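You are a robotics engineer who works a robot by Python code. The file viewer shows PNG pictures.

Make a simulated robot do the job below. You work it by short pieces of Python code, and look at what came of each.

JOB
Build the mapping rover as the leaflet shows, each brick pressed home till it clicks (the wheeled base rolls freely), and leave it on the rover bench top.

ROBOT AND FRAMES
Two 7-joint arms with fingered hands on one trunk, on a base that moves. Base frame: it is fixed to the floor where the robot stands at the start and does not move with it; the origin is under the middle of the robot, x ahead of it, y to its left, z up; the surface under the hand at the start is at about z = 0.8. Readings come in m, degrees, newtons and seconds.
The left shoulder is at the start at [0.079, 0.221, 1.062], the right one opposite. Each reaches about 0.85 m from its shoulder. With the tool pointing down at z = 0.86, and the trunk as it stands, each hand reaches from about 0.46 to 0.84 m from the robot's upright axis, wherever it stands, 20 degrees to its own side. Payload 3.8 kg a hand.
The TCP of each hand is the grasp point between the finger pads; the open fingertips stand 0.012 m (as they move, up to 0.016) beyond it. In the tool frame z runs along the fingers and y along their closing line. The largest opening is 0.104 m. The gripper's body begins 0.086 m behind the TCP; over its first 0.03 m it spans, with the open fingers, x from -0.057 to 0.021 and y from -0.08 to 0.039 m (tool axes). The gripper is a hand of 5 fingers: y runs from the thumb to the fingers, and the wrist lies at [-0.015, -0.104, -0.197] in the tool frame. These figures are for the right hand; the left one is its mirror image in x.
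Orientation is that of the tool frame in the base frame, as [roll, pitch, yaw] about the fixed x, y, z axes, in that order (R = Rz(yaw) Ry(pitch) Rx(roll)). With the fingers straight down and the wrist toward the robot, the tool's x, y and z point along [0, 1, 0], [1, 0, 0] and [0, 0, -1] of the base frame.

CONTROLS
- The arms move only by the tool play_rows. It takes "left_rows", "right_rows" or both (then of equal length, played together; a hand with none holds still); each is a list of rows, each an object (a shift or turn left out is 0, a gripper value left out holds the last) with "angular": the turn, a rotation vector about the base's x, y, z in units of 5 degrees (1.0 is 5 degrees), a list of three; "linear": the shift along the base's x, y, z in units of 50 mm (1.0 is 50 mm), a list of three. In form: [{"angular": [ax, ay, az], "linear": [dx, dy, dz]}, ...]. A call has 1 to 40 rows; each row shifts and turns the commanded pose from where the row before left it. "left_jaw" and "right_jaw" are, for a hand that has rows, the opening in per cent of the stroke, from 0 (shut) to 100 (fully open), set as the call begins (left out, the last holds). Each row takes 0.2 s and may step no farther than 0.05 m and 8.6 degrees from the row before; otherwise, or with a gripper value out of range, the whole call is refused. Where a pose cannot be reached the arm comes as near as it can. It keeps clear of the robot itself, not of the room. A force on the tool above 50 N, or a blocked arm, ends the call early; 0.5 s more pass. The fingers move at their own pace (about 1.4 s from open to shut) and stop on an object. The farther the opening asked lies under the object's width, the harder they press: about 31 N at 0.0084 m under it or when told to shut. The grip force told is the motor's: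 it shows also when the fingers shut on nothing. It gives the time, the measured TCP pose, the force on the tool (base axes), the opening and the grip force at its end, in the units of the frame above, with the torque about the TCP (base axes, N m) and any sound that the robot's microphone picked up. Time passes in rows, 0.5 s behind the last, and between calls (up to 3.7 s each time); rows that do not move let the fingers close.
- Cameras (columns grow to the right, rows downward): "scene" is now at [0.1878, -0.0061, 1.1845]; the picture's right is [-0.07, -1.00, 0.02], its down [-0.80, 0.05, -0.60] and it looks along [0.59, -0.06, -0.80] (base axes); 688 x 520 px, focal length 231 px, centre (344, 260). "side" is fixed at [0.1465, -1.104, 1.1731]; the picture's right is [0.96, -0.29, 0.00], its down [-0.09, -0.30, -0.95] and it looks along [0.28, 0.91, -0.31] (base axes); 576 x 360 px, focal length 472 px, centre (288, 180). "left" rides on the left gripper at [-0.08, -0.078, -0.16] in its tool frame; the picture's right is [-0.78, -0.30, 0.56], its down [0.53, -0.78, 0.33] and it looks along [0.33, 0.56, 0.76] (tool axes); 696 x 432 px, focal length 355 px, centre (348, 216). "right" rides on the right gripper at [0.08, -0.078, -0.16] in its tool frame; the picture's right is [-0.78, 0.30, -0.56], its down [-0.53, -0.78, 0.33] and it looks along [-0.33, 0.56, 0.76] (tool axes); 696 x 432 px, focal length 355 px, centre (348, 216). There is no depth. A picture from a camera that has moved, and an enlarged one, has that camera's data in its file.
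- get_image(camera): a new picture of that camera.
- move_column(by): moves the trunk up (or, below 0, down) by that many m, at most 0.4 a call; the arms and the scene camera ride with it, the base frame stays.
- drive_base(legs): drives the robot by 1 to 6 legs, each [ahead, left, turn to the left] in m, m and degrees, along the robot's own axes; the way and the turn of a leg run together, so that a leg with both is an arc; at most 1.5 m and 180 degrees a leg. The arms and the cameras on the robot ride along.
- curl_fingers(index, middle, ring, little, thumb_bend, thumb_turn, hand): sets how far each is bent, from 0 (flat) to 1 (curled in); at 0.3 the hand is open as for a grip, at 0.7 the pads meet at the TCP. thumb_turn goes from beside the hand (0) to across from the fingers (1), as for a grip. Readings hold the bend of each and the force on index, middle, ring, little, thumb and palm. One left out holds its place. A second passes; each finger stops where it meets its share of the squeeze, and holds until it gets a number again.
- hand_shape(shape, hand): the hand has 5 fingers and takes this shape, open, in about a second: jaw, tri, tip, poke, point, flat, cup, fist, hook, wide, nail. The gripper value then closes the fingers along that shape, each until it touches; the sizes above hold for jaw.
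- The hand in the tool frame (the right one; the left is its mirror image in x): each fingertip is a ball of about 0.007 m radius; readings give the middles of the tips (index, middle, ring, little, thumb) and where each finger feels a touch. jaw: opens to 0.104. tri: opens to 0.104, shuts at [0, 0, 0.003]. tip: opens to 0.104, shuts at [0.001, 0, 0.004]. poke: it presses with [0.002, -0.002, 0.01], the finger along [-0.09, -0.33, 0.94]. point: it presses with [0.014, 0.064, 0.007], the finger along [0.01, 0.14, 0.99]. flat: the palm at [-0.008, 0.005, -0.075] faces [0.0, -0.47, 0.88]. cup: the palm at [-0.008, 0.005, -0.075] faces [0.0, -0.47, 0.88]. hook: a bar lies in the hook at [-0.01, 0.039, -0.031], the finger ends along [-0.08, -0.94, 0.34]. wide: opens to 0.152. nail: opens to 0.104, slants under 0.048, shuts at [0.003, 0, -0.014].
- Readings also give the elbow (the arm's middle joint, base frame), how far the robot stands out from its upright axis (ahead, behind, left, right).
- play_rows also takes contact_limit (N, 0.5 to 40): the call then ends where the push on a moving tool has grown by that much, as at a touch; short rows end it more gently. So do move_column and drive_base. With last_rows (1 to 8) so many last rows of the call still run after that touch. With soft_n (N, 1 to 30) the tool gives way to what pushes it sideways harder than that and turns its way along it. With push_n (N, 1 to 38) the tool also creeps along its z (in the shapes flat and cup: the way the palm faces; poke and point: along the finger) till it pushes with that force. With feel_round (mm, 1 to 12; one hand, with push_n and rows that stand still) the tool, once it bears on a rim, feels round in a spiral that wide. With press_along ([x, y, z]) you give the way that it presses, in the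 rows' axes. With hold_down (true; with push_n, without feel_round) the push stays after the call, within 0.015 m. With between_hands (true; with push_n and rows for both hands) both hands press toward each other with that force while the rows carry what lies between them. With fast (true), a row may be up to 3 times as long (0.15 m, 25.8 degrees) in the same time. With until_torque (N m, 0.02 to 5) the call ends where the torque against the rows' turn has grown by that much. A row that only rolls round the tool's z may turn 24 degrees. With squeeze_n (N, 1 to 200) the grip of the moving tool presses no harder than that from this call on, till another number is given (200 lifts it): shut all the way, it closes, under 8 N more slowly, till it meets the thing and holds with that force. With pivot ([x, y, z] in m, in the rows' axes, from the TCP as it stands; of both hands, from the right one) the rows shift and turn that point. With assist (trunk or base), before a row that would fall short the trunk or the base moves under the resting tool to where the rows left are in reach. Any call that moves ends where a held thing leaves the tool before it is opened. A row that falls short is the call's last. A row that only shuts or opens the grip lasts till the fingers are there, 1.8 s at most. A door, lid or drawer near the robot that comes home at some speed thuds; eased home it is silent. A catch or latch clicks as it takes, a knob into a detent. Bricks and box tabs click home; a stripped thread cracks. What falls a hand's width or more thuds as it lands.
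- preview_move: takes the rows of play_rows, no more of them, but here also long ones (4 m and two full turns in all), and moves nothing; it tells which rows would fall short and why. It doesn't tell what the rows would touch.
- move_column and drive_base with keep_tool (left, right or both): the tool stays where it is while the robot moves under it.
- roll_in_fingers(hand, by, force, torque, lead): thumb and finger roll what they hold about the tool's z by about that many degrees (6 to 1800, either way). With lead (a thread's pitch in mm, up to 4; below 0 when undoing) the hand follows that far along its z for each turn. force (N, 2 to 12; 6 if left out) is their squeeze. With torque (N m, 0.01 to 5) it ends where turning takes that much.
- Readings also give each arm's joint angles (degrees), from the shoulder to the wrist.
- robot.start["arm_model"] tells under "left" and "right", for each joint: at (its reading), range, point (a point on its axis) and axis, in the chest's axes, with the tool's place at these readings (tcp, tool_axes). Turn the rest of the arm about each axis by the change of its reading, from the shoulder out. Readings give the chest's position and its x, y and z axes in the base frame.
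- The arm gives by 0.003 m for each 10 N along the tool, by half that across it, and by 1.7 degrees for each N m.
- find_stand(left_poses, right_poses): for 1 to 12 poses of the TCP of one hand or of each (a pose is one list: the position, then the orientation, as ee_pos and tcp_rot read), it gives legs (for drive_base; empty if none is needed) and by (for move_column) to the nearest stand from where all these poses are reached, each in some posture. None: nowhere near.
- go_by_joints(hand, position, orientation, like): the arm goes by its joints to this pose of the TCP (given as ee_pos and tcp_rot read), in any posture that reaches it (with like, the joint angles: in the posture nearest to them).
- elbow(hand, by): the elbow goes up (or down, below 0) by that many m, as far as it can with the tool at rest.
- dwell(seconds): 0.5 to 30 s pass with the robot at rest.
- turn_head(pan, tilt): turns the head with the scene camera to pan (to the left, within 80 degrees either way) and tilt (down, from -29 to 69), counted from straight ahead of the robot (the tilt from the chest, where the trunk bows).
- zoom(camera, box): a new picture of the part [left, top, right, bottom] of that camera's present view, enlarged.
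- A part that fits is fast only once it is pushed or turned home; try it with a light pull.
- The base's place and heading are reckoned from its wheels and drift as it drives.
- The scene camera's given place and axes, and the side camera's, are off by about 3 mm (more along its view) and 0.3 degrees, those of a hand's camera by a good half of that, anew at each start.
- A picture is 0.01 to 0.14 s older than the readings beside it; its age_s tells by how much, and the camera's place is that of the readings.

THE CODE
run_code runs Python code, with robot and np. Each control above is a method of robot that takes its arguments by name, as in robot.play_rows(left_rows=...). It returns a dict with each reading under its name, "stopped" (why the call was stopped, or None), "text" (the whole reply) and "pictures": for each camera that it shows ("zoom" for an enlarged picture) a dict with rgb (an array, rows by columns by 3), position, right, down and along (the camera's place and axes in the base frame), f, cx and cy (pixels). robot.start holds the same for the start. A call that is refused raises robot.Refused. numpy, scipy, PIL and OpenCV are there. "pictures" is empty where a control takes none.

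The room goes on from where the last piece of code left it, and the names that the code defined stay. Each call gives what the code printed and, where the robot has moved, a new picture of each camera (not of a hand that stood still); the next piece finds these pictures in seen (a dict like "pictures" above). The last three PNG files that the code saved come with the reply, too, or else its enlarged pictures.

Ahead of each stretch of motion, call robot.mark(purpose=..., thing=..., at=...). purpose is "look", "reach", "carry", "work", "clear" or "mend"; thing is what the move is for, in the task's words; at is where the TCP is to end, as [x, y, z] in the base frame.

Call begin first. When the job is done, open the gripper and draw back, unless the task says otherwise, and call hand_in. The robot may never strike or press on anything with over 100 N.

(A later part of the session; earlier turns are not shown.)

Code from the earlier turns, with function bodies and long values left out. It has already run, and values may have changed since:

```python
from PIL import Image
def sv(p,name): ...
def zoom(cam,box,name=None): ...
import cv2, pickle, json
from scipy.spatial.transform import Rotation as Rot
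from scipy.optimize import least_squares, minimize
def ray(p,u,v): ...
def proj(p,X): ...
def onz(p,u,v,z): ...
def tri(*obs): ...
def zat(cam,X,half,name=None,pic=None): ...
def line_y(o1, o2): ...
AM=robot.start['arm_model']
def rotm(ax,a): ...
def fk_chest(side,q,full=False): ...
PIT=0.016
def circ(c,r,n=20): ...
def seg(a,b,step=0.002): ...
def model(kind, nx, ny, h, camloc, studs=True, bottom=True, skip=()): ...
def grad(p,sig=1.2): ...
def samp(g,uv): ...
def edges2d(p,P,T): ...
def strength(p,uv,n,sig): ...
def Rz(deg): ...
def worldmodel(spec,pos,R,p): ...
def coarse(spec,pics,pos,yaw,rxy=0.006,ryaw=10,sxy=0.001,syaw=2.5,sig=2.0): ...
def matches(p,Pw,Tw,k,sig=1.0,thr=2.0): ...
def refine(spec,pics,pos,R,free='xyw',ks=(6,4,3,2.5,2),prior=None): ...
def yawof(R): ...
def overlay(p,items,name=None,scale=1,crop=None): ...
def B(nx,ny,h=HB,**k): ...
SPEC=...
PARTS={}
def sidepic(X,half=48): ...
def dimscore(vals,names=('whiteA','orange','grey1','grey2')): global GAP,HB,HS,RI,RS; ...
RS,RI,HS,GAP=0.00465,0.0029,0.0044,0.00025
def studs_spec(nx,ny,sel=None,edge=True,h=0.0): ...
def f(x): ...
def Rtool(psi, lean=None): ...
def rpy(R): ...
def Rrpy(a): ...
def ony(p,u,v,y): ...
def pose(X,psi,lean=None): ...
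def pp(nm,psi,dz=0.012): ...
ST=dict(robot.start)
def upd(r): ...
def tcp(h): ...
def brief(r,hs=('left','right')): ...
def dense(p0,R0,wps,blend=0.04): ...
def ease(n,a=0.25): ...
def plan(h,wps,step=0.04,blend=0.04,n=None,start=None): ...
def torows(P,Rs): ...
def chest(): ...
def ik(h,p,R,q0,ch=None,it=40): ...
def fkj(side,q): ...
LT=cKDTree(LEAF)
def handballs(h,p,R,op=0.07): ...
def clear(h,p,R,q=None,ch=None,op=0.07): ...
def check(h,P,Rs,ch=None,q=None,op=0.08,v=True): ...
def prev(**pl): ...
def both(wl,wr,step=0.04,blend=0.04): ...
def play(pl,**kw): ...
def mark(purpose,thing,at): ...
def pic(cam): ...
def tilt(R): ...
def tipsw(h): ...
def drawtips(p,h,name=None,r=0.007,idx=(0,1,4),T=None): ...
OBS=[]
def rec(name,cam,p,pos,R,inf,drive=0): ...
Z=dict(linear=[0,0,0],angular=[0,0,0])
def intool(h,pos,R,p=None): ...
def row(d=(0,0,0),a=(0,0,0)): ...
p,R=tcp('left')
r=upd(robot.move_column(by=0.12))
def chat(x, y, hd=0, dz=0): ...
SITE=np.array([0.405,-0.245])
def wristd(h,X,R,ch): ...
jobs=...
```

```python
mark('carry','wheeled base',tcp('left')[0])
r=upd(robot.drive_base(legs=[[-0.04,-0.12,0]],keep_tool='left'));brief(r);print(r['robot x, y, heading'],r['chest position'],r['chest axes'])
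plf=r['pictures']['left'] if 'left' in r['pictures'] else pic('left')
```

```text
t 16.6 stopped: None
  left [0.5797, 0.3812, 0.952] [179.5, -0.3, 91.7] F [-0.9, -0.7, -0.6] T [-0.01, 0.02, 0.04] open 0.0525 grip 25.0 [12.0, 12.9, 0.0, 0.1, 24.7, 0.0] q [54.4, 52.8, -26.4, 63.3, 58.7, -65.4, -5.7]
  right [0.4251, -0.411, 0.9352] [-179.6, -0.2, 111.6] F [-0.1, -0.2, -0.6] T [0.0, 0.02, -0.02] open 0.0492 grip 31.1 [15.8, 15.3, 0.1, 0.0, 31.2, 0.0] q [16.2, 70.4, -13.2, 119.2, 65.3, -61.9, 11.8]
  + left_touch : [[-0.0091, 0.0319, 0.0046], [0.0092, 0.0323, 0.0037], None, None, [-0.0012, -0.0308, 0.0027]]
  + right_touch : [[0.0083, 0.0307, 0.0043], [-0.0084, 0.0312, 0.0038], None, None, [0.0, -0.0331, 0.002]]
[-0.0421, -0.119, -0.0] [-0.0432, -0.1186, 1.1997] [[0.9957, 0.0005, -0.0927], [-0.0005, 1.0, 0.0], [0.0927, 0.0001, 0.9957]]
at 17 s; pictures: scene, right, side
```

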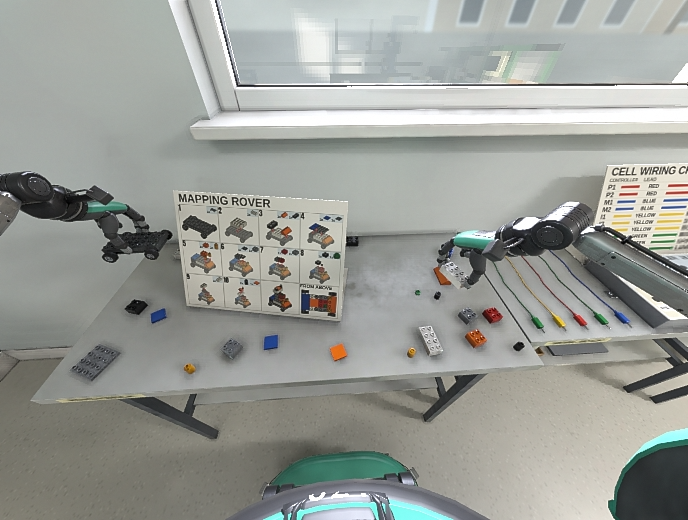

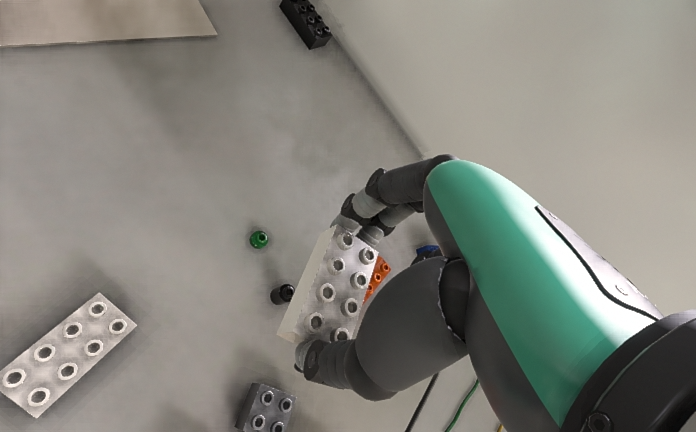

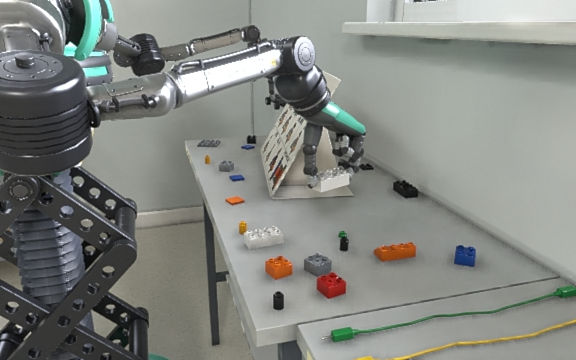

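```python
def survey(names,cam='scene',half=57,free=None,r=0.008,P=None,store=False):
    P=P or pic(cam);out={}
    for nm in names:
        P_=PARTS[nm];sp=SPEC[P_['k']];rnd=sp['kind']=='round'
        z=zat(cam,P_['pos']+[0,0,0.01],half,pic=P)
        pos,y,_=coarse(sp,[z],P_['pos'],P_['yaw'],r,0 if rnd else 4,0.001,2)
        p_,R,inf=refine(sp,[z],pos,Rz(y),free or ('xy' if rnd else 'xyw'))
        out[nm]=(p_,R,inf,z);print(cam,nm,p_,'d mm',((p_-P_['pos'])*1000).round(1),'yaw',round(yawof(R),1),round(yawof(R)-P_['yaw'],1),inf['inl'])
    return out
o=survey(['whiteA','otile','btile2','grey1','orange','plate'])
o2=survey(['whiteA','grey2'],'right',100,'xyzrpw')
PL=both([([0.38,0.36,0.935],None),([0.325,0.02,0.915],Rtool(0)),([0.345,-0.21,0.90],None),([SITE[0],SITE[1],0.885],None),([SITE[0],SITE[1],0.842],None)],[([0.425,-0.45,0.935],Rtool(90))],blend=0.06)
for h in PL: check(h,*PL[h])
def basepts(p,R): return np.array([p+R@np.array([a,b,c]) for a in(-0.064,0,0.064) for b in(-0.052,0.052) for c in(0,0.03)])
print('base to leaflet',min(LT.query(basepts(p,R))[0].min() for p,R in zip(*PL['left'])))
prev(**PL);
Image.fromarray(pic('scene')['rgb']).save('a.png')
```

```text
scene whiteA [ 0.3274 -0.3502  0.7995] d mm [-1.2  0.4  0. ] yaw 6.4 0.0 0.85
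scene otile [ 0.3161 -0.1311  0.7995] d mm [-1.2  0.2  0. ] yaw 18.3 -0.2 0.62
scene btile2 [0.351  0.0282 0.7995] d mm [-1.3 -0.1  0. ] yaw 5.6 -0.1 0.76
scene grey1 [0.3387 0.1142 0.7995] d mm [-1.5 -0.1  0. ] yaw -32.2 0.1 0.84
scene orange [ 0.3243 -0.4631  0.7995] d mm [-1.1  0.5  0. ] yaw 16.3 -0.1 0.72
scene plate [0.3316 0.4126 0.7995] d mm [-1.8 -0.8  0. ] yaw -21.9 -0.0 0.84
right whiteA [ 0.3233 -0.3468  0.8011] d mm [-5.3  3.8  1.6] yaw 6.2 -0.2 0.84
right grey2 [ 0.3822 -0.4697  0.7998] d mm [-5.1  2.7  0.3] yaw 23.4 -0.0 0.73
left rows 28 leaf ((np.float64(0.032), 6), 25) wall (np.float64(0.106), 5) sill 0.162 ikerr 0.0027 q [ 44.  -1. -67.  91.   1. -92.  67.]
right rows 28 leaf ((np.float64(0.209), 5), 5) wall (np.float64(0.252), 6) sill 0.198 ikerr 0.0002 q [ 40.  57. -23.  85.  98. -95. -75.]
base to leaflet 0.0195030116534306
['left hand would fall short: row 15 (row 15: joint 4 at its end (1 is at the shoulder); short by 0.021 m and 0.0 degrees; another posture of the arm reaches the last pose; with assist the robot looks for a place from which the rows are in reach)']
at 17 s; pictures: scene, side, a.png
```

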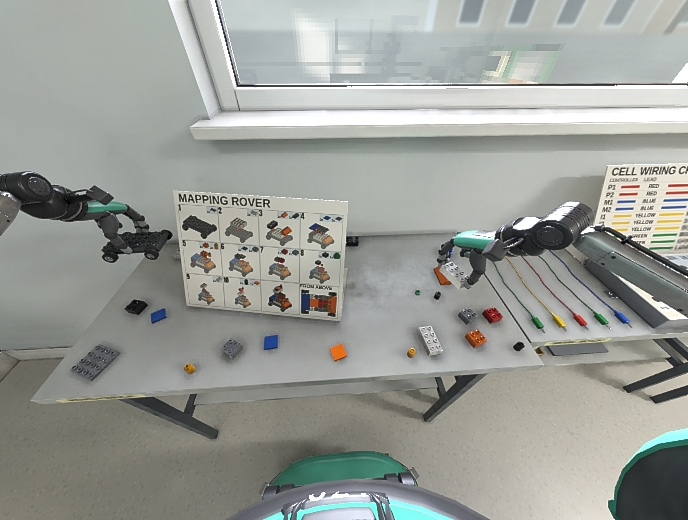

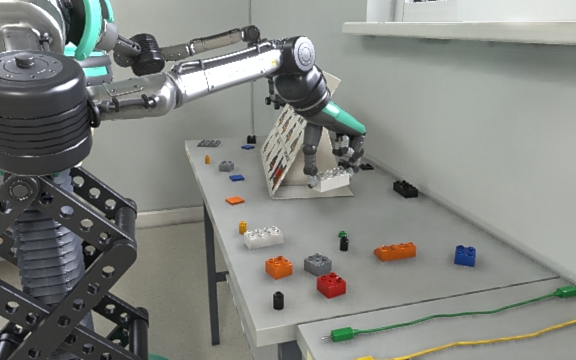

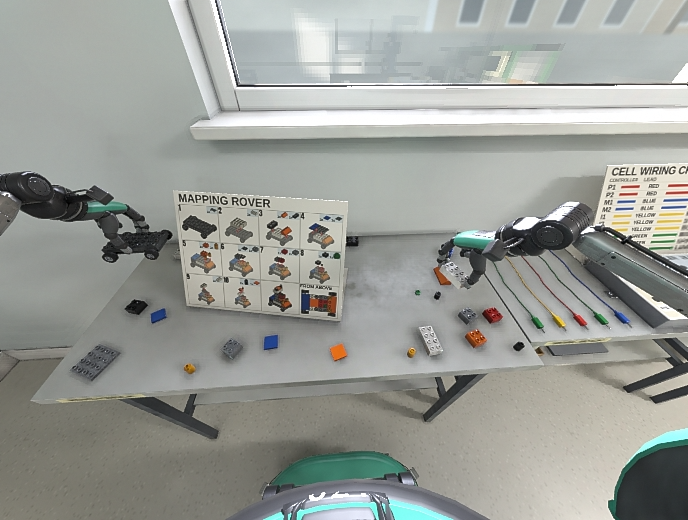

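```python
for nm in('whiteA','grey2'): rec(nm,'right',o2[nm][3],o2[nm][0],o2[nm][1],o2[nm][2],1)
PL=both([([0.42,0.37,0.955],None),([0.385,0.10,0.955],Rtool(-12)),([0.36,-0.13,0.95],None),([SITE[0]-0.01,SITE[1],0.92],Rtool(0)),([SITE[0],SITE[1],0.875],None),([SITE[0],SITE[1],0.840],None)],[([0.425,-0.45,0.935],Rtool(90))],blend=0.07)
for h in PL: check(h,*PL[h])
print('base to leaflet',min(LT.query(basepts(p,R))[0].min() for p,R in zip(*PL['left'])))
r=prev(**PL)
if 'every row' in r['text']:
    mark('carry','wheeled base',PL['left'][0][-1])
    r=play(PL);brief(r)
```

```text
left rows 27 leaf ((np.float64(0.033), 6), 25) wall (np.float64(0.106), 5) sill 0.162 ikerr 0.1804 q [-66. 147.  57. 122.  45. -56. 113.]
right rows 27 leaf ((np.float64(0.209), 5), 5) wall (np.float64(0.252), 6) sill 0.198 ikerr 0.0002 q [ 40.  57. -23.  85.  98. -95. -75.]
base to leaflet 0.012723099204986398
['every row is in reach']
t 23.3 stopped: None
  left [0.4049, -0.2458, 0.8396] [-179.7, 0.1, 90.3] F [0.0, -0.4, -0.8] T [-0.01, 0.03, 0.01] open 0.0524 grip 24.8 [11.9, 12.6, 0.0, 0.0, 24.6, 0.0] q [48.2, 0.9, -71.2, 90.8, 6.2, -91.9, 71.6]
  right [0.4254, -0.4505, 0.9369] [-179.7, 0.2, -179.9] F [0.5, -0.2, 0.5] T [-0.01, 0.03, 0.01] open 0.0483 grip 30.7 [15.5, 15.5, 0.1, 0.0, 31.1, 0.0] q [40.8, 56.3, -22.5, 85.2, 97.3, -95.9, -75.2]
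  + left_touch : [[-0.0089, 0.0323, 0.0039], [0.0075, 0.0321, 0.0042], None, None, [-0.001, -0.0308, 0.0036]]
  + right_touch : [[0.0094, 0.0309, 0.0038], [-0.0099, 0.0313, 0.0034], None, None, [0.0005, -0.0324, 0.0026]]
  + left joints allow a turn about the tool's z of : [150.0, -40.0]
  + right joints allow a turn about the tool's z of : [220.0, -110.0]
at 23 s; pictures: scene, right, left, side
```

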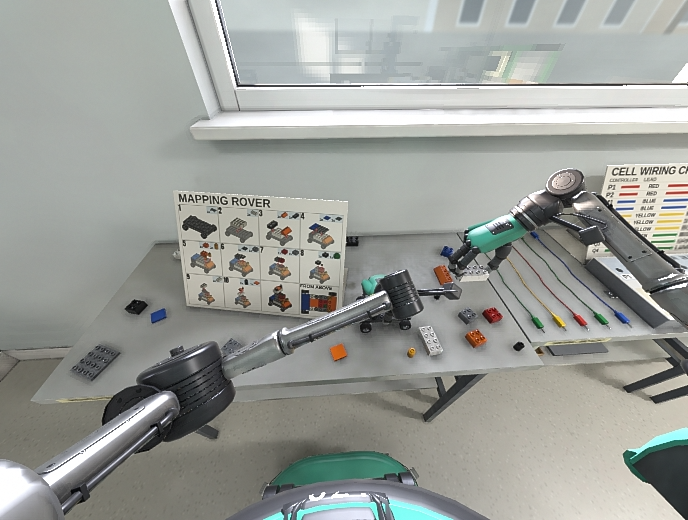

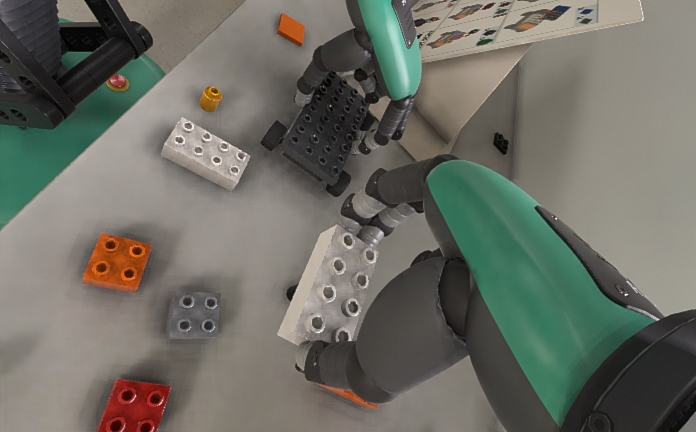

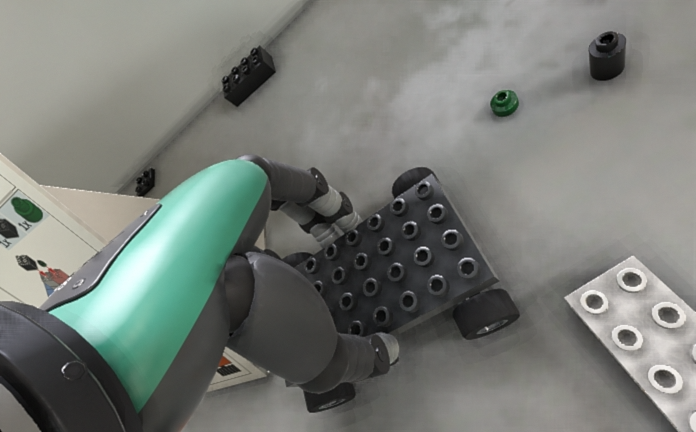

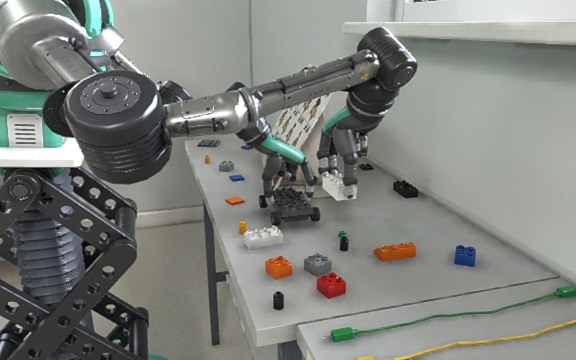

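```python
p,R=tcp('left');mark('carry','wheeled base',[p[0],p[1],0.8315])
r=upd(robot.play_rows(left_rows=[row([0,0,-0.004],[0,0,-0.2]),row([0,0,-0.002]),row([0,0,-0.0015]),row([0,0,-0.001]),row([0,0,-0.001]),row([0,0,-0.001])],contact_limit=2.5));brief(r,['left'])
```

```text
t 25.0 stopped: stopped in row 6 (left hand): the force on the tool changed by as much as was asked; the commanded pose now lies on the row's line, as far along as the tool got
  left [0.4044, -0.2477, 0.8313] [-179.7, 0.2, 89.7] F [-0.1, 0.0, 1.4] T [-0.01, -0.04, -0.02] open 0.0523 grip 25.2 [11.6, 13.0, 0.0, 0.0, 25.3, 0.0] q [47.8, 1.0, -71.6, 90.0, 5.8, -90.5, 71.4]
  + left_touch : [[-0.009, 0.0319, 0.0031], [0.0076, 0.032, 0.0035], None, None, [-0.0011, -0.0325, 0.0027]]
  + right_touch : [[0.0083, 0.0314, 0.0041], [-0.009, 0.0304, 0.0042], None, None, [-0.0005, -0.0333, 0.0031]]
  + left joints allow a turn about the tool's z of : [150.0, -40.0]
  + stopped in row 6 (left hand) : the force on the tool changed by as much as was asked; the commanded pose now lies on the row's line, as far along as the tool got
at 25 s; pictures: scene, left, side
```

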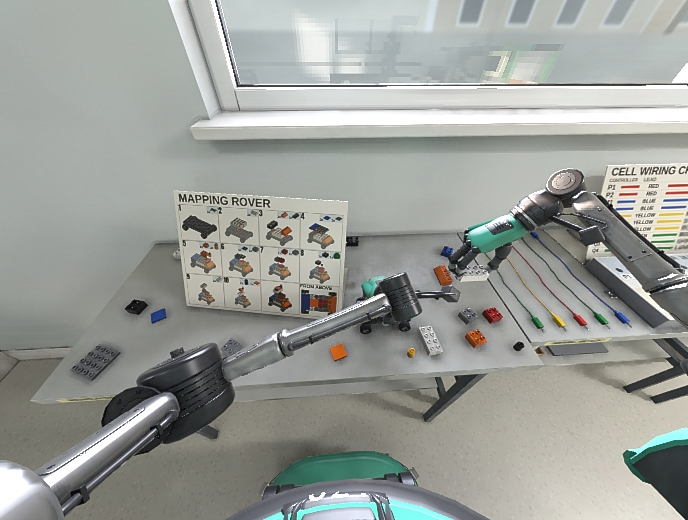

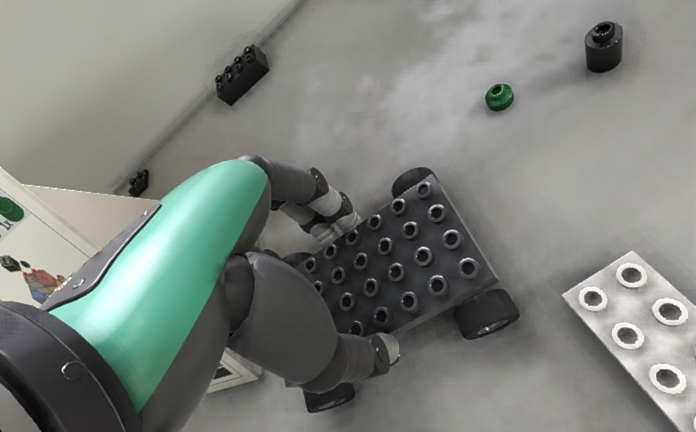

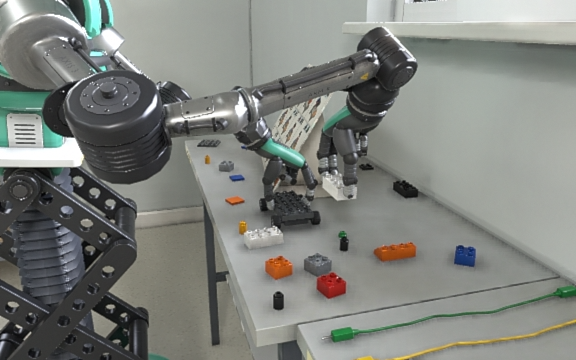

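```python
o3=survey(['whiteA','grey2','orange'],'right',70,'xyzrpw')
for nm in o3: rec(nm,'right',o3[nm][3],o3[nm][0],o3[nm][1],o3[nm][2],1)
o4=survey(['whiteA'],'left',90,'xyzrpw')
for nm in o4: rec(nm,'left',o4[nm][3],o4[nm][0],o4[nm][1],o4[nm][2],1)
CAM={'right':np.zeros(6),'left':np.zeros(6),'scene':np.zeros(6),'side':np.zeros(6)}  # mm, deg in the camera's own axes
def fixcam(p,c):
    A=np.array([p['right'],p['down'],p['along']],float).T
    U,_,Vt=np.linalg.svd(A);A=U@Vt
    A2=A@Rot.from_rotvec(np.radians(c[3:])).as_matrix()
    q=dict(p);q['position']=np.array(p['position'])+A@c[:3]*1e-3;q['right'],q['down'],q['along']=A2.T
    return q
def calib(obs,cams,verbose=True):
    keys=sorted(set((o['name'],o['drive']) for o in obs));nk=len(keys);nc=len(cams)
    x0=[]
    for k in keys:
        o=[o for o in obs if (o['name'],o['drive'])==k][0];x0+=[o['pos'][0]*1e3,o['pos'][1]*1e3,yawof(o['R'])]
    shots=sorted(set(tuple(np.round(o['p']['position'],4)) for o in obs));ns=len(shots)
    def res(x):
        r=[]
        for o in obs:
            i=keys.index((o['name'],o['drive']));c=x[6*cams.index(o['cam']):][:6];t=x[6*nc+3*i:][:3]
            j=shots.index(tuple(np.round(o['p']['position'],4)));n_=x[6*nc+3*nk+6*j:][:6]
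            z=0.8+(0.0304 if o['name']=='base' else 0)
            p=fixcam(o['p'],c+n_);P,tg,n,w=o['M']
            r.append(((proj(p,P@Rz(t[2]).T+[t[0]*1e-3,t[1]*1e-3,z])-tg)*n).sum(1)*w/2.0)
        r.append(x[:6*nc]/np.tile([1.8,1.8,2.5,.2,.2,.2],nc));r.append(x[6*nc+3*nk:]/np.tile([.35,.35,.35,.12,.12,.12],ns))
        return np.concatenate(r)
    s=least_squares(res,np.r_[np.zeros(6*nc),x0,np.zeros(6*ns)],loss='soft_l1',f_scale=1.0)
    sdv=np.sqrt(np.diag(np.linalg.inv(s.jac.T@s.jac)))
    out={}
    for i,c in enumerate(cams):
        out[c]=s.x[6*i:6*i+6]
        if verbose: print(c,out[c].round(2),'sd',sdv[6*i:6*i+6].round(2))
    if verbose:
        for i,k in enumerate(keys): print(k,s.x[6*nc+3*i:][:3].round(1))
        print('shot noise',s.x[6*nc+3*nk:].reshape(-1,6).round(2))
    return out
c=calib([o for o in OBS if o['name']!='base'],['right','left'])
A_r=np.array([[-0.78,0.30,-0.56],[-0.53,-0.78,0.33],[-0.33,0.56,0.76]]).T
print('right cam shift in tool axes',A_r@c['right'][:3])
Image.fromarray(o3['whiteA'][3]['rgb']).save('a.png')
```

```text
right whiteA [ 0.3259 -0.3491  0.7997] d mm [-2.7  1.6  0.2] yaw 6.1 -0.3 0.77
right grey2 [ 0.3846 -0.4716  0.7997] d mm [-2.6  0.8  0.2] yaw 23.4 -0.0 0.79
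right orange [ 0.3224 -0.4625  0.8   ] d mm [-3.   1.1  0.5] yaw 15.9 -0.5 0.73
left whiteA [ 0.3259 -0.348   0.7986] d mm [-2.6  2.7 -0.9] yaw 6.4 0.0 0.38
right [ 1.67 -1.94  1.21 -0.06 -0.04 -0.21] sd [0.7  0.9  0.6  0.13 0.11 0.17]
left [-0.68 -0.93 -1.05  0.03 -0.08  0.09] sd [0.87 0.95 0.74 0.18 0.17 0.17]
('grey2', 1) [ 385.4 -469.9   23.6]
('orange', 1) [ 323.2 -460.9   16.1]
('whiteA', 1) [ 326.4 -347.8    6.3]
('whiteB', 0) [ 469.5 -290.1   21.7]
shot noise [[-0.22  0.19  1.6  -0.01  0.04 -0.02]
 [-0.02 -0.03 -0.02  0.01 -0.03  0.03]
 [ 0.07 -0.13 -0.1  -0.03 -0.07 -0.05]
 [ 0.19 -0.1  -0.3   0.02  0.01  0.01]]
right cam shift in tool axes [-0.6731  2.692  -0.6509]
at 25 s; pictures: a.png
```

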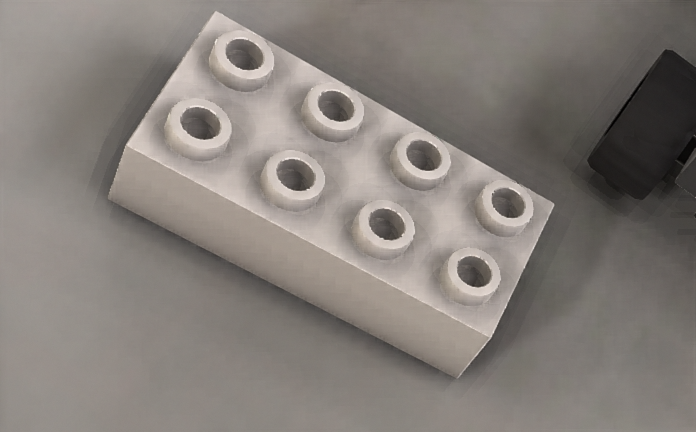

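```python
CAM.update(c)
_pic0=pic
def zoom(cam,box,name=None):
    p=robot.zoom(camera=cam,box=box)['pictures']['zoom']
    if name: sv(p,name)
    q=fixcam(p,CAM[cam]);q['raw']={k:p[k] for k in('position','right','down','along','f','cx','cy')};return q
def pic(cam): return fixcam(robot.get_image(camera=cam)['pictures'][cam],CAM[cam])
def rec(name,cam,p,pos,R,inf,drive=0): OBS.append(dict(name=name,cam=cam,p=p['raw'],pos=pos,R=R,M=[(m[1],m[2],m[3],m[4]) for m in inf['M']][0],drive=drive))
def ik(h,p,R,q0,ch=None,it=60):
    C,CR=ch or chest();pt=CR.T@(p-C);Rt=CR.T@R;q=np.array(q0,float);rg=np.array(AM[h]['range']);mid=rg.mean(1);hw=(rg[:,1]-rg[:,0])/2
    for _ in range(it):
        t,Q,P,A=fkj(h,q);e=np.r_[pt-t,0.3*Rot.from_matrix(Rt@Q.T).as_rotvec()]
        if np.linalg.norm(e)<2e-4: break
        J=np.array([np.r_[np.cross(A[i],t-P[i]),0.3*A[i]] for i in range(7)]).T
        w=np.ones(7)
        for _2 in range(3):
            Jw=J*w;dq=np.degrees(w*(Jw.T@np.linalg.solve(Jw@Jw.T+(1e-4+0.05*e@e)*np.eye(6),e)))
            dq*=min(1,5/max(abs(dq).max(),1e-9))
            bad=((q+dq<rg[:,0])|(q+dq>rg[:,1]))&(w>0.5)
            if not bad.any(): break
            w[bad]=0.001
        q=np.clip(q+dq,rg[:,0],rg[:,1])
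    return q,float(np.linalg.norm(e))
def check(h,P,Rs,ch=None,q=None,op=0.08,v=True):
    q=ST[h+'_joint angles'] if q is None else q;out=[]
    for p,R in zip(P,Rs):
        q,e=ik(h,p,R,q,ch);out.append((clear(h,p,R,q,ch,op),e))
    lf=min((float(o[0]['leaf'][0]),o[0]['leaf'][1],i) for i,o in enumerate(out));wl=min((float(o[0]['wall'][0]),o[0]['wall'][1]) for o in out);sl=min(o[0]['sill'] for o in out);er=max(o[1] for o in out)
    if v: print(h,'rows',len(P)-1,'leaf',lf,'wall',wl,'sill',sl,'ikerr',round(er,4),'q',q.round(0))
    return dict(q=q,leaf=lf[0],wall=wl[0],sill=sl,err=er)
def handgap(PL):
    g=[]
    n=max(len(v[0]) for v in PL.values())
    for i in range(n):
        Bs=[handballs(h,*((PL[h][0][i],PL[h][1][i]) if h in PL else tcp(h))) for h in('left','right')]
        g.append((np.linalg.norm(Bs[0][0][:,None]-Bs[1][0][None],axis=2)-Bs[0][1][:,None]-Bs[1][1][None]).min())
    return min(g)
def safe(PL,lim=0.015,op=0.08,wall=0.004):
    ok=True
    for h in PL:
        c_=check(h,*PL[h],op=op);ok&=c_['leaf']>lim and c_['wall']>wall and c_['sill']>0.015 and c_['err']<0.01
    g=handgap(PL);print('hand gap',round(g,3));ok&=g>0.03
    r=prev(**PL);ok&='every row' in r['text']
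    print('SAFE' if ok else 'NOT SAFE');return ok
pL,RL=tcp('left')
PL=both([(pL+[0,0,0.06],None),([0.365,-0.19,0.945],None),([0.385,0.10,0.955],Rtool(-12)),([0.42,0.33,0.93],Rtool(20))],[([0.421,-0.27,0.91],Rtool(90)),([0.421,-0.247,0.885],None),([0.421,-0.247,0.860],None)],blend=0.05)
if safe(PL,op=0.088):
    mark('clear','wheeled base',pL)
    r=upd(robot.play_rows(left_rows=[Z],left_jaw=78));brief(r,['left'])
    mark('carry','white 2x4 brick',PL['right'][0][-1])
    r=play(PL);brief(r)
```

```text
left rows 21 leaf (0.03, 6, 4) wall (0.263, 5) sill 0.259 ikerr 0.0001 q [ 13. 100. -25. 114.  59. -46.  59.]
right rows 21 leaf (0.028, 6, 18) wall (0.265, 13) sill 0.198 ikerr 0.0002 q [ 39.  39. -37.  96.  81. -81. -57.]
hand gap 0.083
['every row is in reach']
SAFE
t 26.6 stopped: None
  left [0.4038, -0.2446, 0.8316] [-179.6, 0.2, 89.7] F [-0.6, 0.0, -0.5] T [-0.01, 0.01, 0.0] open 0.0828 grip 0.0 [0.0, 0.0, 0.0, 0.1, 0.0, 0.0] q [47.8, 1.2, -71.5, 90.1, 5.9, -90.6, 71.4]
  + left_mean force : [-0.24, 0.12, 0.34]
  + right_mean force : [-0.07, 0.06, -0.18]
  + right_touch : [[0.0089, 0.0307, 0.0048], [-0.0088, 0.0308, 0.0042], None, None, [0.001, -0.0335, 0.0024]]
  + left joints allow a turn about the tool's z of : [150.0, -40.0]
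t 31.1 stopped: None
  left [0.4188, 0.3336, 0.9312] [-179.9, 0.0, 110.3] F [0.1, 0.0, 0.2] T [0.01, -0.02, 0.0] open 0.0825 grip 0.1 [0.0, 0.1, 0.0, 0.0, 0.1, 0.0] q [19.7, 98.5, -30.5, 114.2, 58.8, -47.3, 58.0]
  right [0.4209, -0.2465, 0.8594] [179.8, 0.2, 180.0] F [-0.3, 0.0, -0.6] T [0.03, 0.03, -0.03] open 0.0482 grip 30.8 [15.3, 16.1, 0.0, 0.0, 31.2, 0.0] q [39.1, 38.1, -36.3, 95.4, 80.5, -81.2, -57.0]
  + right_touch : [[0.0088, 0.0303, 0.0036], [-0.0092, 0.0309, 0.0039], None, None, [-0.0014, -0.0329, 0.0028]]
  + left joints allow a turn about the tool's z of : [190.0, -140.0]
  + right joints allow a turn about the tool's z of : [140.0, -130.0]
at 31 s; pictures: scene, right, left, side
```

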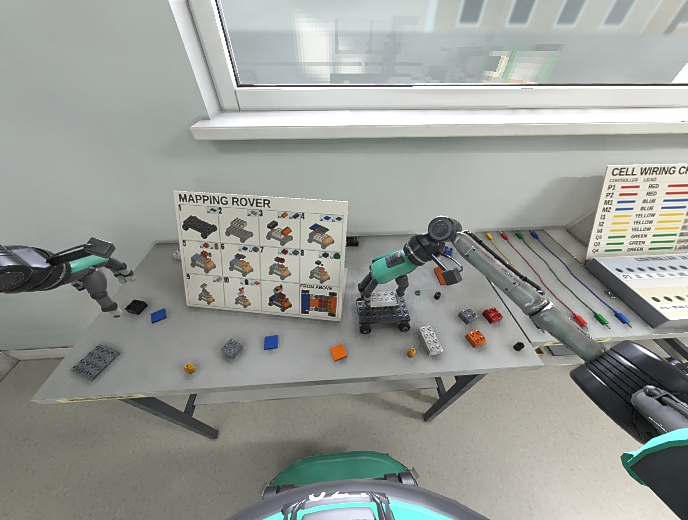

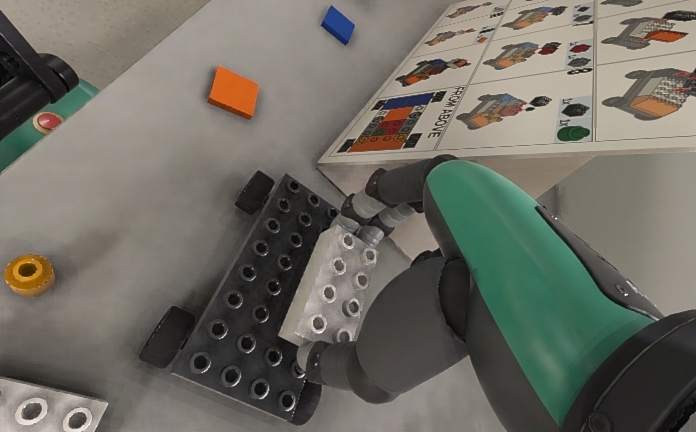

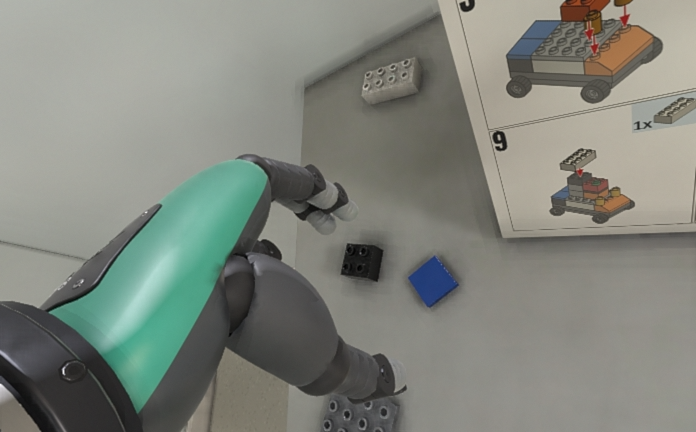

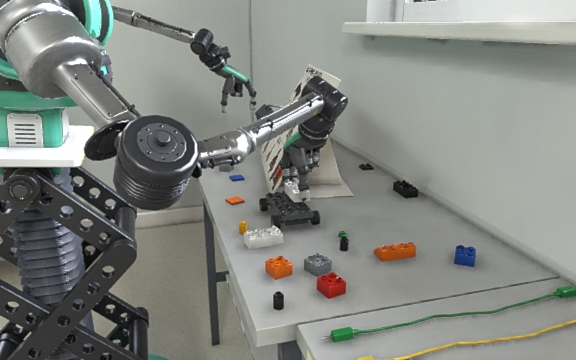

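```python
# rover frame: origin at the deck's top middle, x to the front, y to its left
def UV(u,v,z): return np.array([(u-3.5)*PIT,(v-1.5)*PIT,z])
BUILT=[dict(name='base',spec=B(8,4,0.0096),at=np.array([0,0,-0.0096]),yaw=0)]
def hitbox(P,cl,c,R,half,eps=0.0003):
    o=(P-c)@R;d=(cl-c)@R-o;d=np.where(abs(d)<1e-9,1e-9,d)
    t1=(-(half-eps)-o)/d;t2=((half-eps)-o)/d
    tn=np.minimum(t1,t2).max(1);tf=np.maximum(t1,t2).min(1)
    return (tf>np.maximum(tn,0))&(tn<1)
def boxes(spec,pos,R,grow=0):
    if spec['kind']=='slope':
        return [(pos+R@np.array([-PIT/2,0,spec['h']/2]),R,np.array([PIT/2-GAP+grow,2*PIT-GAP+grow,spec['h']/2+grow])),(pos+R@np.array([PIT/4,0,spec['h']/4]),R,np.array([PIT/4,2*PIT-GAP,spec['h']/4]))]
    k=0.8 if spec['kind']=='round' and not grow else 1
    return [(pos+R@np.array([0,0,spec['h']/2]),R,np.array([k*spec['nx']*PIT/2-GAP+grow,k*spec['ny']*PIT/2-GAP+grow,spec['h']/2+grow]))]
def roverspec(built=None,only=None):
    built=list(BUILT if built is None else built)
    def f(cl):
        Ps=[];Ts=[]
        for b in built:
            if only and b['name'] not in only: continue
            R=Rz(b['yaw']);s=b['spec'];P,T=model(s['kind'],s['nx'],s['ny'],s['h'],R.T@(cl-b['at']),s.get('studs',True),bottom=b['name']!='base')
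            Ps.append(P@R.T+b['at']);Ts.append(T@R.T)
        P=np.vstack(Ps);T=np.vstack(Ts);hid=np.zeros(len(P),bool)
        for b in built:
            for c,R,half in boxes(b['spec'],b['at'],Rz(b['yaw'])): hid|=hitbox(P,cl,c,R,half)
        return P[~hid],T[~hid]
    return f
def hullmask(p,sets):
    H,W=p['rgb'].shape[:2];m=np.ones((H,W),np.uint8)
    for X in sets:
        z=(X-np.array(p['position']))@np.array(p['along'])
        if (z<0.01).any(): continue
        cv2.fillConvexPoly(m,cv2.convexHull(np.clip(proj(p,X),-2e4,2e4).astype(np.int32)),0)
    return m>0
SPH=np.array([[a,b,c] for a in(-1,0,1) for b in(-1,0,1) for c in(-1,0,1) if (a,b,c)!=(0,0,0)],float);SPH/=np.linalg.norm(SPH,axis=1)[:,None]
def handsets(h):
    p,R=tcp(h);s=1 if h=='right' else -1;T=np.array(ST[h+'_fingertips']);S=[]
    def cap(a,ra,b,rb): S.append(np.vstack([a+SPH*ra,b+SPH*rb])@R.T+p)
    cap(T[4],0.009,np.array([0,T[4][1]*0.75-0.016,-0.04]),0.0115);cap(np.array([0,T[4][1]*0.75-0.016,-0.045]),0.014,np.array([0,-0.035,-0.08]),0.021)
    for i in(0,1):
        if T[i][2]>-0.03: cap(T[i],0.0075,T[i]+[0,0.018,-0.025],0.009);cap(T[i]+[0,0.018,-0.025],0.009,np.array([T[i][0],0.035,-0.075]),0.011)
    return S
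def corners(spec,pos,R,grow=0.001):
    a=spec['nx']*PIT/2+grow;b=spec['ny']*PIT/2+grow
    return np.array([[x,y,z] for x in(-a,a) for y in(-b,b) for z in(-grow,spec['h']+(HS if spec.get('studs',True) else 0))])@R.T+pos
def withmask(p,sets):
    q=dict(p);q['mask']=hullmask(p,sets);return q
def zbox(cam,P,pts,pad=12,minhalf=None):
    uv=proj(P,np.array(pts));H,W=P['rgb'].shape[:2];lo=uv.min(0)-pad;hi=uv.max(0)+pad
    half=max((hi[0]-lo[0])/2,(hi[1]-lo[1])/2*W/H,W/12);half=min(half,W/2);hh=half*H/W;c=(lo+hi)/2
    l=min(max(0,c[0]-half),W-2*half);t=min(max(0,c[1]-hh),H-2*hh)
    return zoom(cam,[int(round(l)),int(round(t)),int(round(l+2*half)),int(round(t+2*hh))])
def coarse3(spec,pics,pos,R,rxy,rz,ryaw,s=0.0008,syaw=2,sig=2.0):
    g=np.arange(-rxy,rxy+1e-9,s);gz=np.arange(-rz,rz+1e-9,s*1.25) if rz else [0]
    D=np.array([(a,b,c) for a in g for b in g for c in gz]);best=(-1,)
    for y in np.arange(-ryaw,ryaw+1e-9,syaw):
        Q=Rz(y)@R;tot=0
        for p in pics:
            P,T=worldmodel(spec,np.array(pos),Q,p);P=P@Q.T+pos;T=T@Q.T
            uv=proj(p,P);H,W=p['rgb'].shape[:2];m=(uv[:,0]>0)&(uv[:,0]<W-1)&(uv[:,1]>0)&(uv[:,1]<H-1)
            if 'mask' in p: m[m]=p['mask'][uv[m,1].astype(int),uv[m,0].astype(int)]
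            P,T=P[m],T[m]
            if len(P)>500: k=np.random.RandomState(0).choice(len(P),500,False);P,T=P[k],T[k]
            if len(P)<5: continue
            uv,n=edges2d(p,P[None]+D[:,None],T[None]);tot=tot+np.minimum(strength(p,uv,n,sig),10).mean(1)
        i=np.argmax(tot)
        if tot[i]>best[0]: best=(tot[i],np.array(pos)+D[i],Q)
    return best[1],best[2]
ROV=dict(pos=np.array([0.405,-0.246,0.8304]),R=Rz(90))
HELD={}
def meas_held(h,P=None,r=0.003,free='xyzrpw',name=None):
    Hd=HELD[h];t,Rt=tcp(h);pos=t+Rt@Hd['p'];R=Rt@Hd['R'];sp=Hd['spec'];P=P or pic(h)
    z=withmask(zbox(h,P,corners(sp,pos,R),10),handsets(h))
    if r: pos,R=coarse3(sp,[z],pos,R,r,min(r,0.002),0 if sp['kind']=='round' else 3,syaw=1.5)
    pos,R,inf=refine(sp,[z],pos,R,free,ks=(8,6,4,3,2.5))
    Hd.update(p=Rt.T@(pos-t),R=Rt.T@R,pos=pos,Rw=R,z=z)
    print('held',pos,'yaw %.2f'%yawof(R),'tilt',tilt(R),'in tool',(Hd['p']*1000).round(2),'inl',inf['inl'],inf['n'],'sd',inf['sd'].round(2))
    return pos,R,z
def rovpts():
    return np.vstack([corners(b['spec'],b['at'],Rz(b['yaw']),0) for b in BUILT])@ROV['R'].T+ROV['pos']
def occl(h=None):
    S=[]
    for k in('left','right'):
        S+=handsets(k)
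        if k in HELD:
            t,Rt=tcp(k);S.append(corners(HELD[k]['spec'],t+Rt@HELD[k]['p'],Rt@HELD[k]['R']))
    return S
def meas_rov(cam,P=None,r=0.004,free='xyzrpw',store=True,rz=0.002,only=None):
    P=P or pic(cam);z=withmask(zbox(cam,P,rovpts(),6),occl());sp=roverspec(only=only);pos,R=ROV['pos'],Rz(yawof(ROV['R']))
    if r: pos,R=coarse3(sp,[z],pos,R,r,rz,1.5,s=0.001,syaw=1.5)
    pos,R,inf=refine(sp,[z],pos,R,free,ks=(6,4,3,2.5,2))
    print('rover/'+cam,pos,'yaw %.2f'%yawof(R),'tilt',tilt(R),'inl',inf['inl'],inf['n'],'sd',inf['sd'].round(2))
    if store: ROV.update(pos=pos,R=R)
    return pos,R,z
def overlay(p,items,name=None,scale=1):
    im=np.ascontiguousarray(((np.asarray(p['rgb'])/255.)**0.7*255).astype(np.uint8));H,W=im.shape[:2]
    if scale!=1: im=cv2.resize(im,None,fx=scale,fy=scale,interpolation=cv2.INTER_CUBIC)
    cols=[(255,0,255),(0,255,0),(0,255,255),(255,255,0)]
    for j,(spec,pos,R) in enumerate(items):
        P,T=worldmodel(spec,np.array(pos),R,p)
        for u,v in proj(p,P@R.T+pos):
            if 0<=u<W and 0<=v<H and ('mask' not in p or p['mask'][int(v),int(u)]): cv2.circle(im,(int((u*scale-.5)*16),int((v*scale-.5)*16)),11,cols[j%4],-1,cv2.LINE_AA,4)
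    if name: Image.fromarray(im).save(name)
    return im
def relerr(h,at,yaw):
    Hd=HELD[h];d=ROV['R'].T@(Hd['pos']-ROV['pos'])-at;Q=Rz(yaw).T@ROV['R'].T@Hd['Rw']
    print('held - seat in rover axes, mm',(d*1000).round(2),'turn',np.degrees(Rot.from_matrix(ROV['R'].T@Hd['Rw']@Rz(yaw).T).as_rotvec()).round(2));return d
def look(h,at,yaw,r=0.003,rr=0.004,free='xyzrpw',name='a.png',rfree='xyzrpw'):
    P=pic(h);pos,R,z=meas_held(h,P,r,free);p2,R2,z2=meas_rov(h,P,rr,rfree)
    Image.fromarray(np.hstack([overlay(z,[(HELD[h]['spec'],pos,R)]),overlay(z2,[(roverspec(),p2,R2)])])).save(name)
    return relerr(h,at,yaw)
def grab(h,nm,pos,R):
    t,Rt=tcp(h);HELD[h]=dict(name=nm,spec=SPEC[PARTS[nm]['k']],p=Rt.T@(np.array(pos)-t),R=Rt.T@R)
t,Rt=tcp('right');grab('right','whiteB',t+[0,-0.0008,-0.0172],Rz(90))
SEAT=(UV(3.5,0.5,0),0)
look('right',*SEAT);
meas_rov('scene',free='xyw',store=False,rz=0);meas_rov('side',free='xyzw',store=False);
sz=zat('side',t,48,'b.png')
```

```text
held [ 0.4234 -0.2459  0.8424] yaw 90.62 tilt [ 0.27 -0.66] in tool [-2.48  0.53 17.04] inl 0.59 334 sd [0.09 0.13 0.18 0.17 0.15 0.1 ]
rover/right [ 0.4051 -0.2461  0.8306] yaw 89.94 tilt [-0.2   0.09] inl 0.58 852 sd [0.05 0.04 0.12 0.1  0.2  0.04]
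held - seat in rover axes, mm [ 0.2  -2.33 11.76] turn [ 0.46 -0.75  0.69]
rover/scene [ 0.4049 -0.2492  0.8306] yaw 89.98 tilt [0. 0.] inl 0.59 952 sd [0.03 0.03 0.04]
rover/side [ 0.4063 -0.2482  0.8307] yaw 89.76 tilt [0. 0.] inl 0.51 945 sd [0.28 0.95 0.38 0.05]
at 31 s; pictures: a.png, b.png
```

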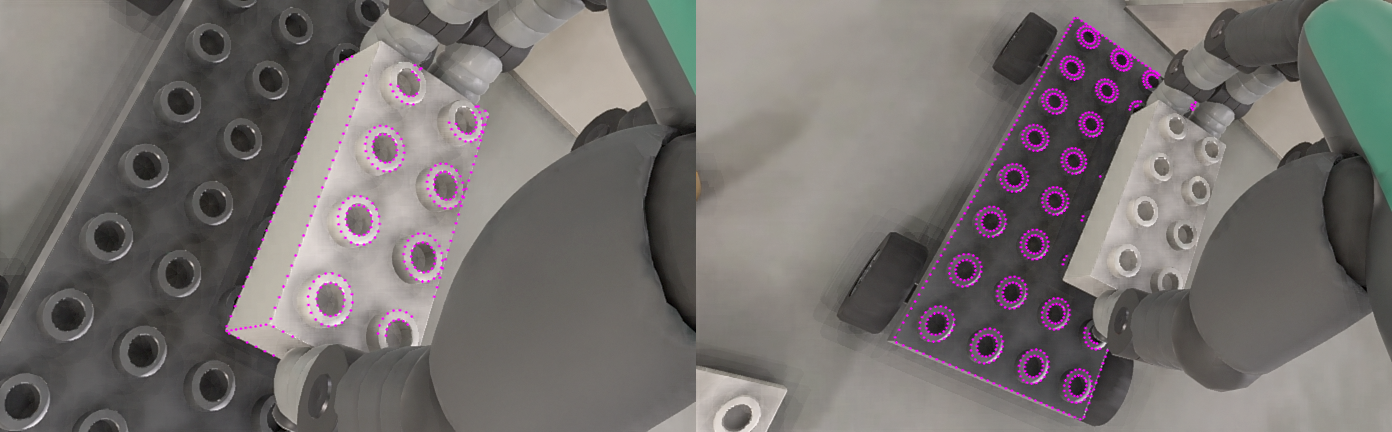

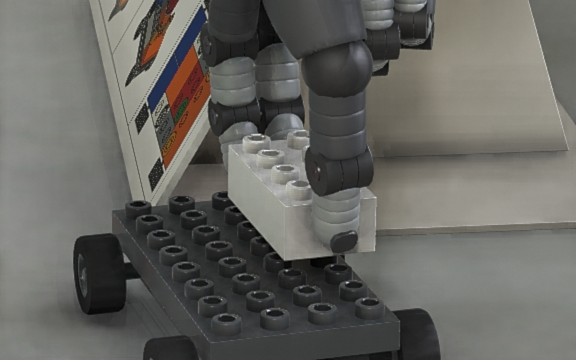

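```python
def goal(h,at,yaw,dz,off=(0,0),level=True,rot=True):
    # TCP pose that puts the held part dz over its seat
    Hd=HELD[h];t,Rt=tcp(h);Rr=ROV['R']
    Rw=Rr@Rz(yaw)
    if Hd['spec']['kind']=='round':
        a=Hd['Rw'][:,2];b=Rr[:,2];D=Rot.from_rotvec(np.cross(a,b)).as_matrix()
    else: D=Rw@Hd['Rw'].T
    if not rot: D=np.eye(3)
    X=ROV['pos']+Rr@(at+np.array([off[0],off[1],dz]))
    return X+D@(t-Hd['pos']),D@Rt
g=goal('right',*SEAT,0.0058)
mark('carry','white 2x4 brick',g[0])
r=play({'right':plan('right',[g],n=3)});brief(r,['right']);print(g[0],rpy(g[1]))
look('right',*SEAT,r=0,rr=0);
```

```text
t 32.1 stopped: None
  right [0.4187, -0.2472, 0.8533] [-179.2, 0.5, 179.0] F [-0.2, -0.2, -0.9] T [0.0, 0.01, -0.01] open 0.0485 grip 31.5 [15.7, 14.9, 0.0, 0.1, 30.6, 0.1] q [38.1, 38.8, -36.7, 96.8, 78.9, -80.1, -55.7]
  + right_touch : [[0.0064, 0.031, 0.0036], [-0.0094, 0.0305, 0.0039], None, None, [0.0007, -0.0328, 0.0034]]
  + right joints allow a turn about the tool's z of : [160.0, -140.0]
[ 0.4184 -0.2465  0.8534] [-179.4558792528856, 0.664767468372316, 179.31673462503733]
held [ 0.4213 -0.2476  0.8381] yaw 87.75 tilt [-0.16  0.44] in tool [-2.48 -0.15 15.24] inl 0.6 328 sd [0.1  0.14 0.2  0.18 0.15 0.09]
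rover/right [ 0.4057 -0.2465  0.8318] yaw 89.89 tilt [-0.24  0.06] inl 0.54 807 sd [0.05 0.04 0.12 0.1  0.22 0.04]
held - seat in rover axes, mm [-1.04  0.34  6.17] turn [ 0.07  0.38 -2.13]
at 32 s; pictures: scene, right, side, a.png
```

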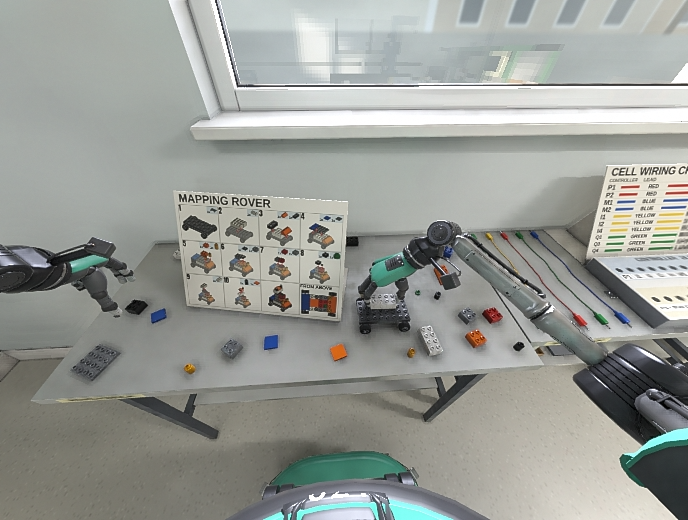

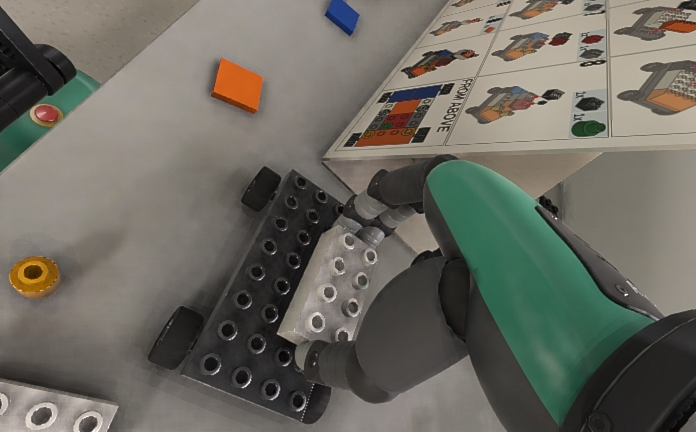

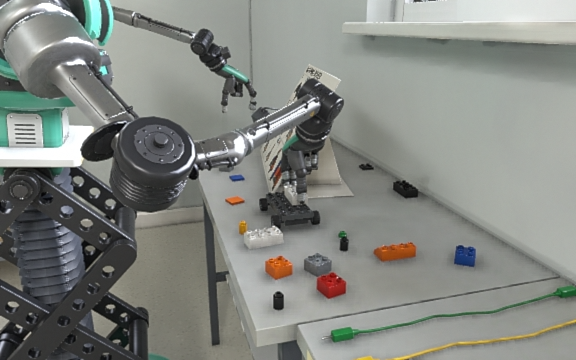

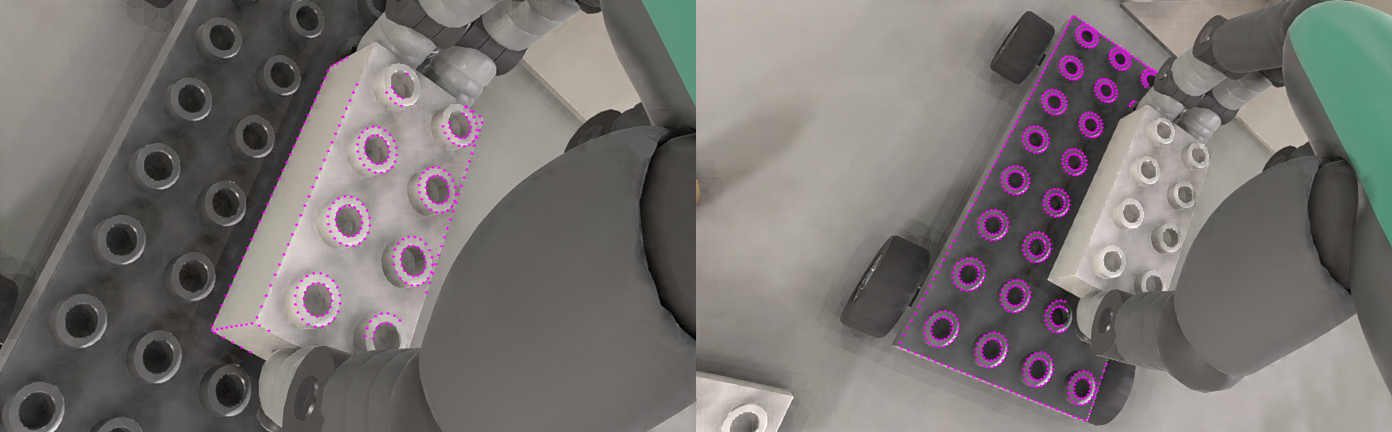

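```python
def zbox(cam,P,pts,pad=12):
    uv=proj(P,np.array(pts));H,W=P['rgb'].shape[:2];lo=np.maximum(uv.min(0)-pad,0);hi=np.minimum(uv.max(0)+pad,[W,H])
    g=np.gcd(W,H);a,b=W//g,H//g
    k=int(np.ceil(max((hi[0]-lo[0])/a,(hi[1]-lo[1])/b,g/6-1e-9)));k=min(k,g);c=(lo+hi)/2
    l=int(min(max(0,round(c[0]-k*a/2)),W-k*a));t=int(min(max(0,round(c[1]-k*b/2)),H-k*b))
    return zoom(cam,[l,t,l+k*a,t+k*b])
for i in range(2):
    look('right',*SEAT,r=0,rr=0);z=HELD['right']['z'];print(z['f'],z['cx'],z['cy'],z['position'],z['age_s'])
for box in([230,215,230+232,215+144],[228,213,228+235,213+147],[200,190,200+290,190+180],[0,0,696,432]):
    z=withmask(zoom('right',box),handsets('right'));Hd=HELD['right']
    pos,R,inf=refine(Hd['spec'],[z],Hd['pos'],Hd['Rw'],'xyzrpw',ks=(4,3,2.5));print(box,z['f'],z['cx'],z['cy'],pos,yawof(R),tilt(R),inf['inl'])
Image.fromarray(overlay(Hd['z'],[(Hd['spec'],Hd['pos'],Hd['Rw'])],scale=2)).save('b.png')
```

```text
held [ 0.4213 -0.2476  0.838 ] yaw 87.81 tilt [-0.12  0.39] in tool [-2.5  -0.12 15.3 ] inl 0.62 330 sd [0.11 0.15 0.22 0.19 0.16 0.1 ]
rover/right [ 0.4057 -0.2465  0.8318] yaw 89.91 tilt [-0.28  0.04] inl 0.54 802 sd [0.05 0.05 0.13 0.11 0.24 0.05]
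held - seat in rover axes, mm [-1.04  0.36  6.15] turn [ 0.15  0.36 -2.09]
852.4 391.2 36.0 [ 0.3379 -0.318   1.0155] 0.097
held [ 0.4213 -0.2476  0.838 ] yaw 87.81 tilt [-0.08  0.38] in tool [-2.49 -0.12 15.3 ] inl 0.63 330 sd [0.11 0.15 0.21 0.19 0.15 0.1 ]
rover/right [ 0.4057 -0.2465  0.8318] yaw 89.90 tilt [-0.31  0.04] inl 0.54 801 sd [0.05 0.05 0.13 0.11 0.24 0.05]
held - seat in rover axes, mm [-1.04  0.36  6.14] turn [ 0.22  0.34 -2.09]
852.4 391.2 36.0 [ 0.3379 -0.318   1.0155] 0.097
[230, 215, 462, 359] 1065.5 354.0 3.0 [ 0.4214 -0.2476  0.8381] 87.82458046084395 [-0.28  0.42] 0.6
[228, 213, 463, 360] 1043.8 355.3 8.8 [ 0.4213 -0.2476  0.8381] 87.79758046021162 [-0.22  0.4 ] 0.59
[200, 190, 490, 370] 852.4 355.2 62.4 [ 0.4213 -0.2476  0.8381] 87.7619433722151 [-0.16  0.44] 0.6
[0, 0, 696, 432] 355.2 348.0 216.0 [ 0.421  -0.2478  0.8384] 87.79174942519383 [0.36 0.54] 0.65
at 32 s; pictures: a.png, b.png
```

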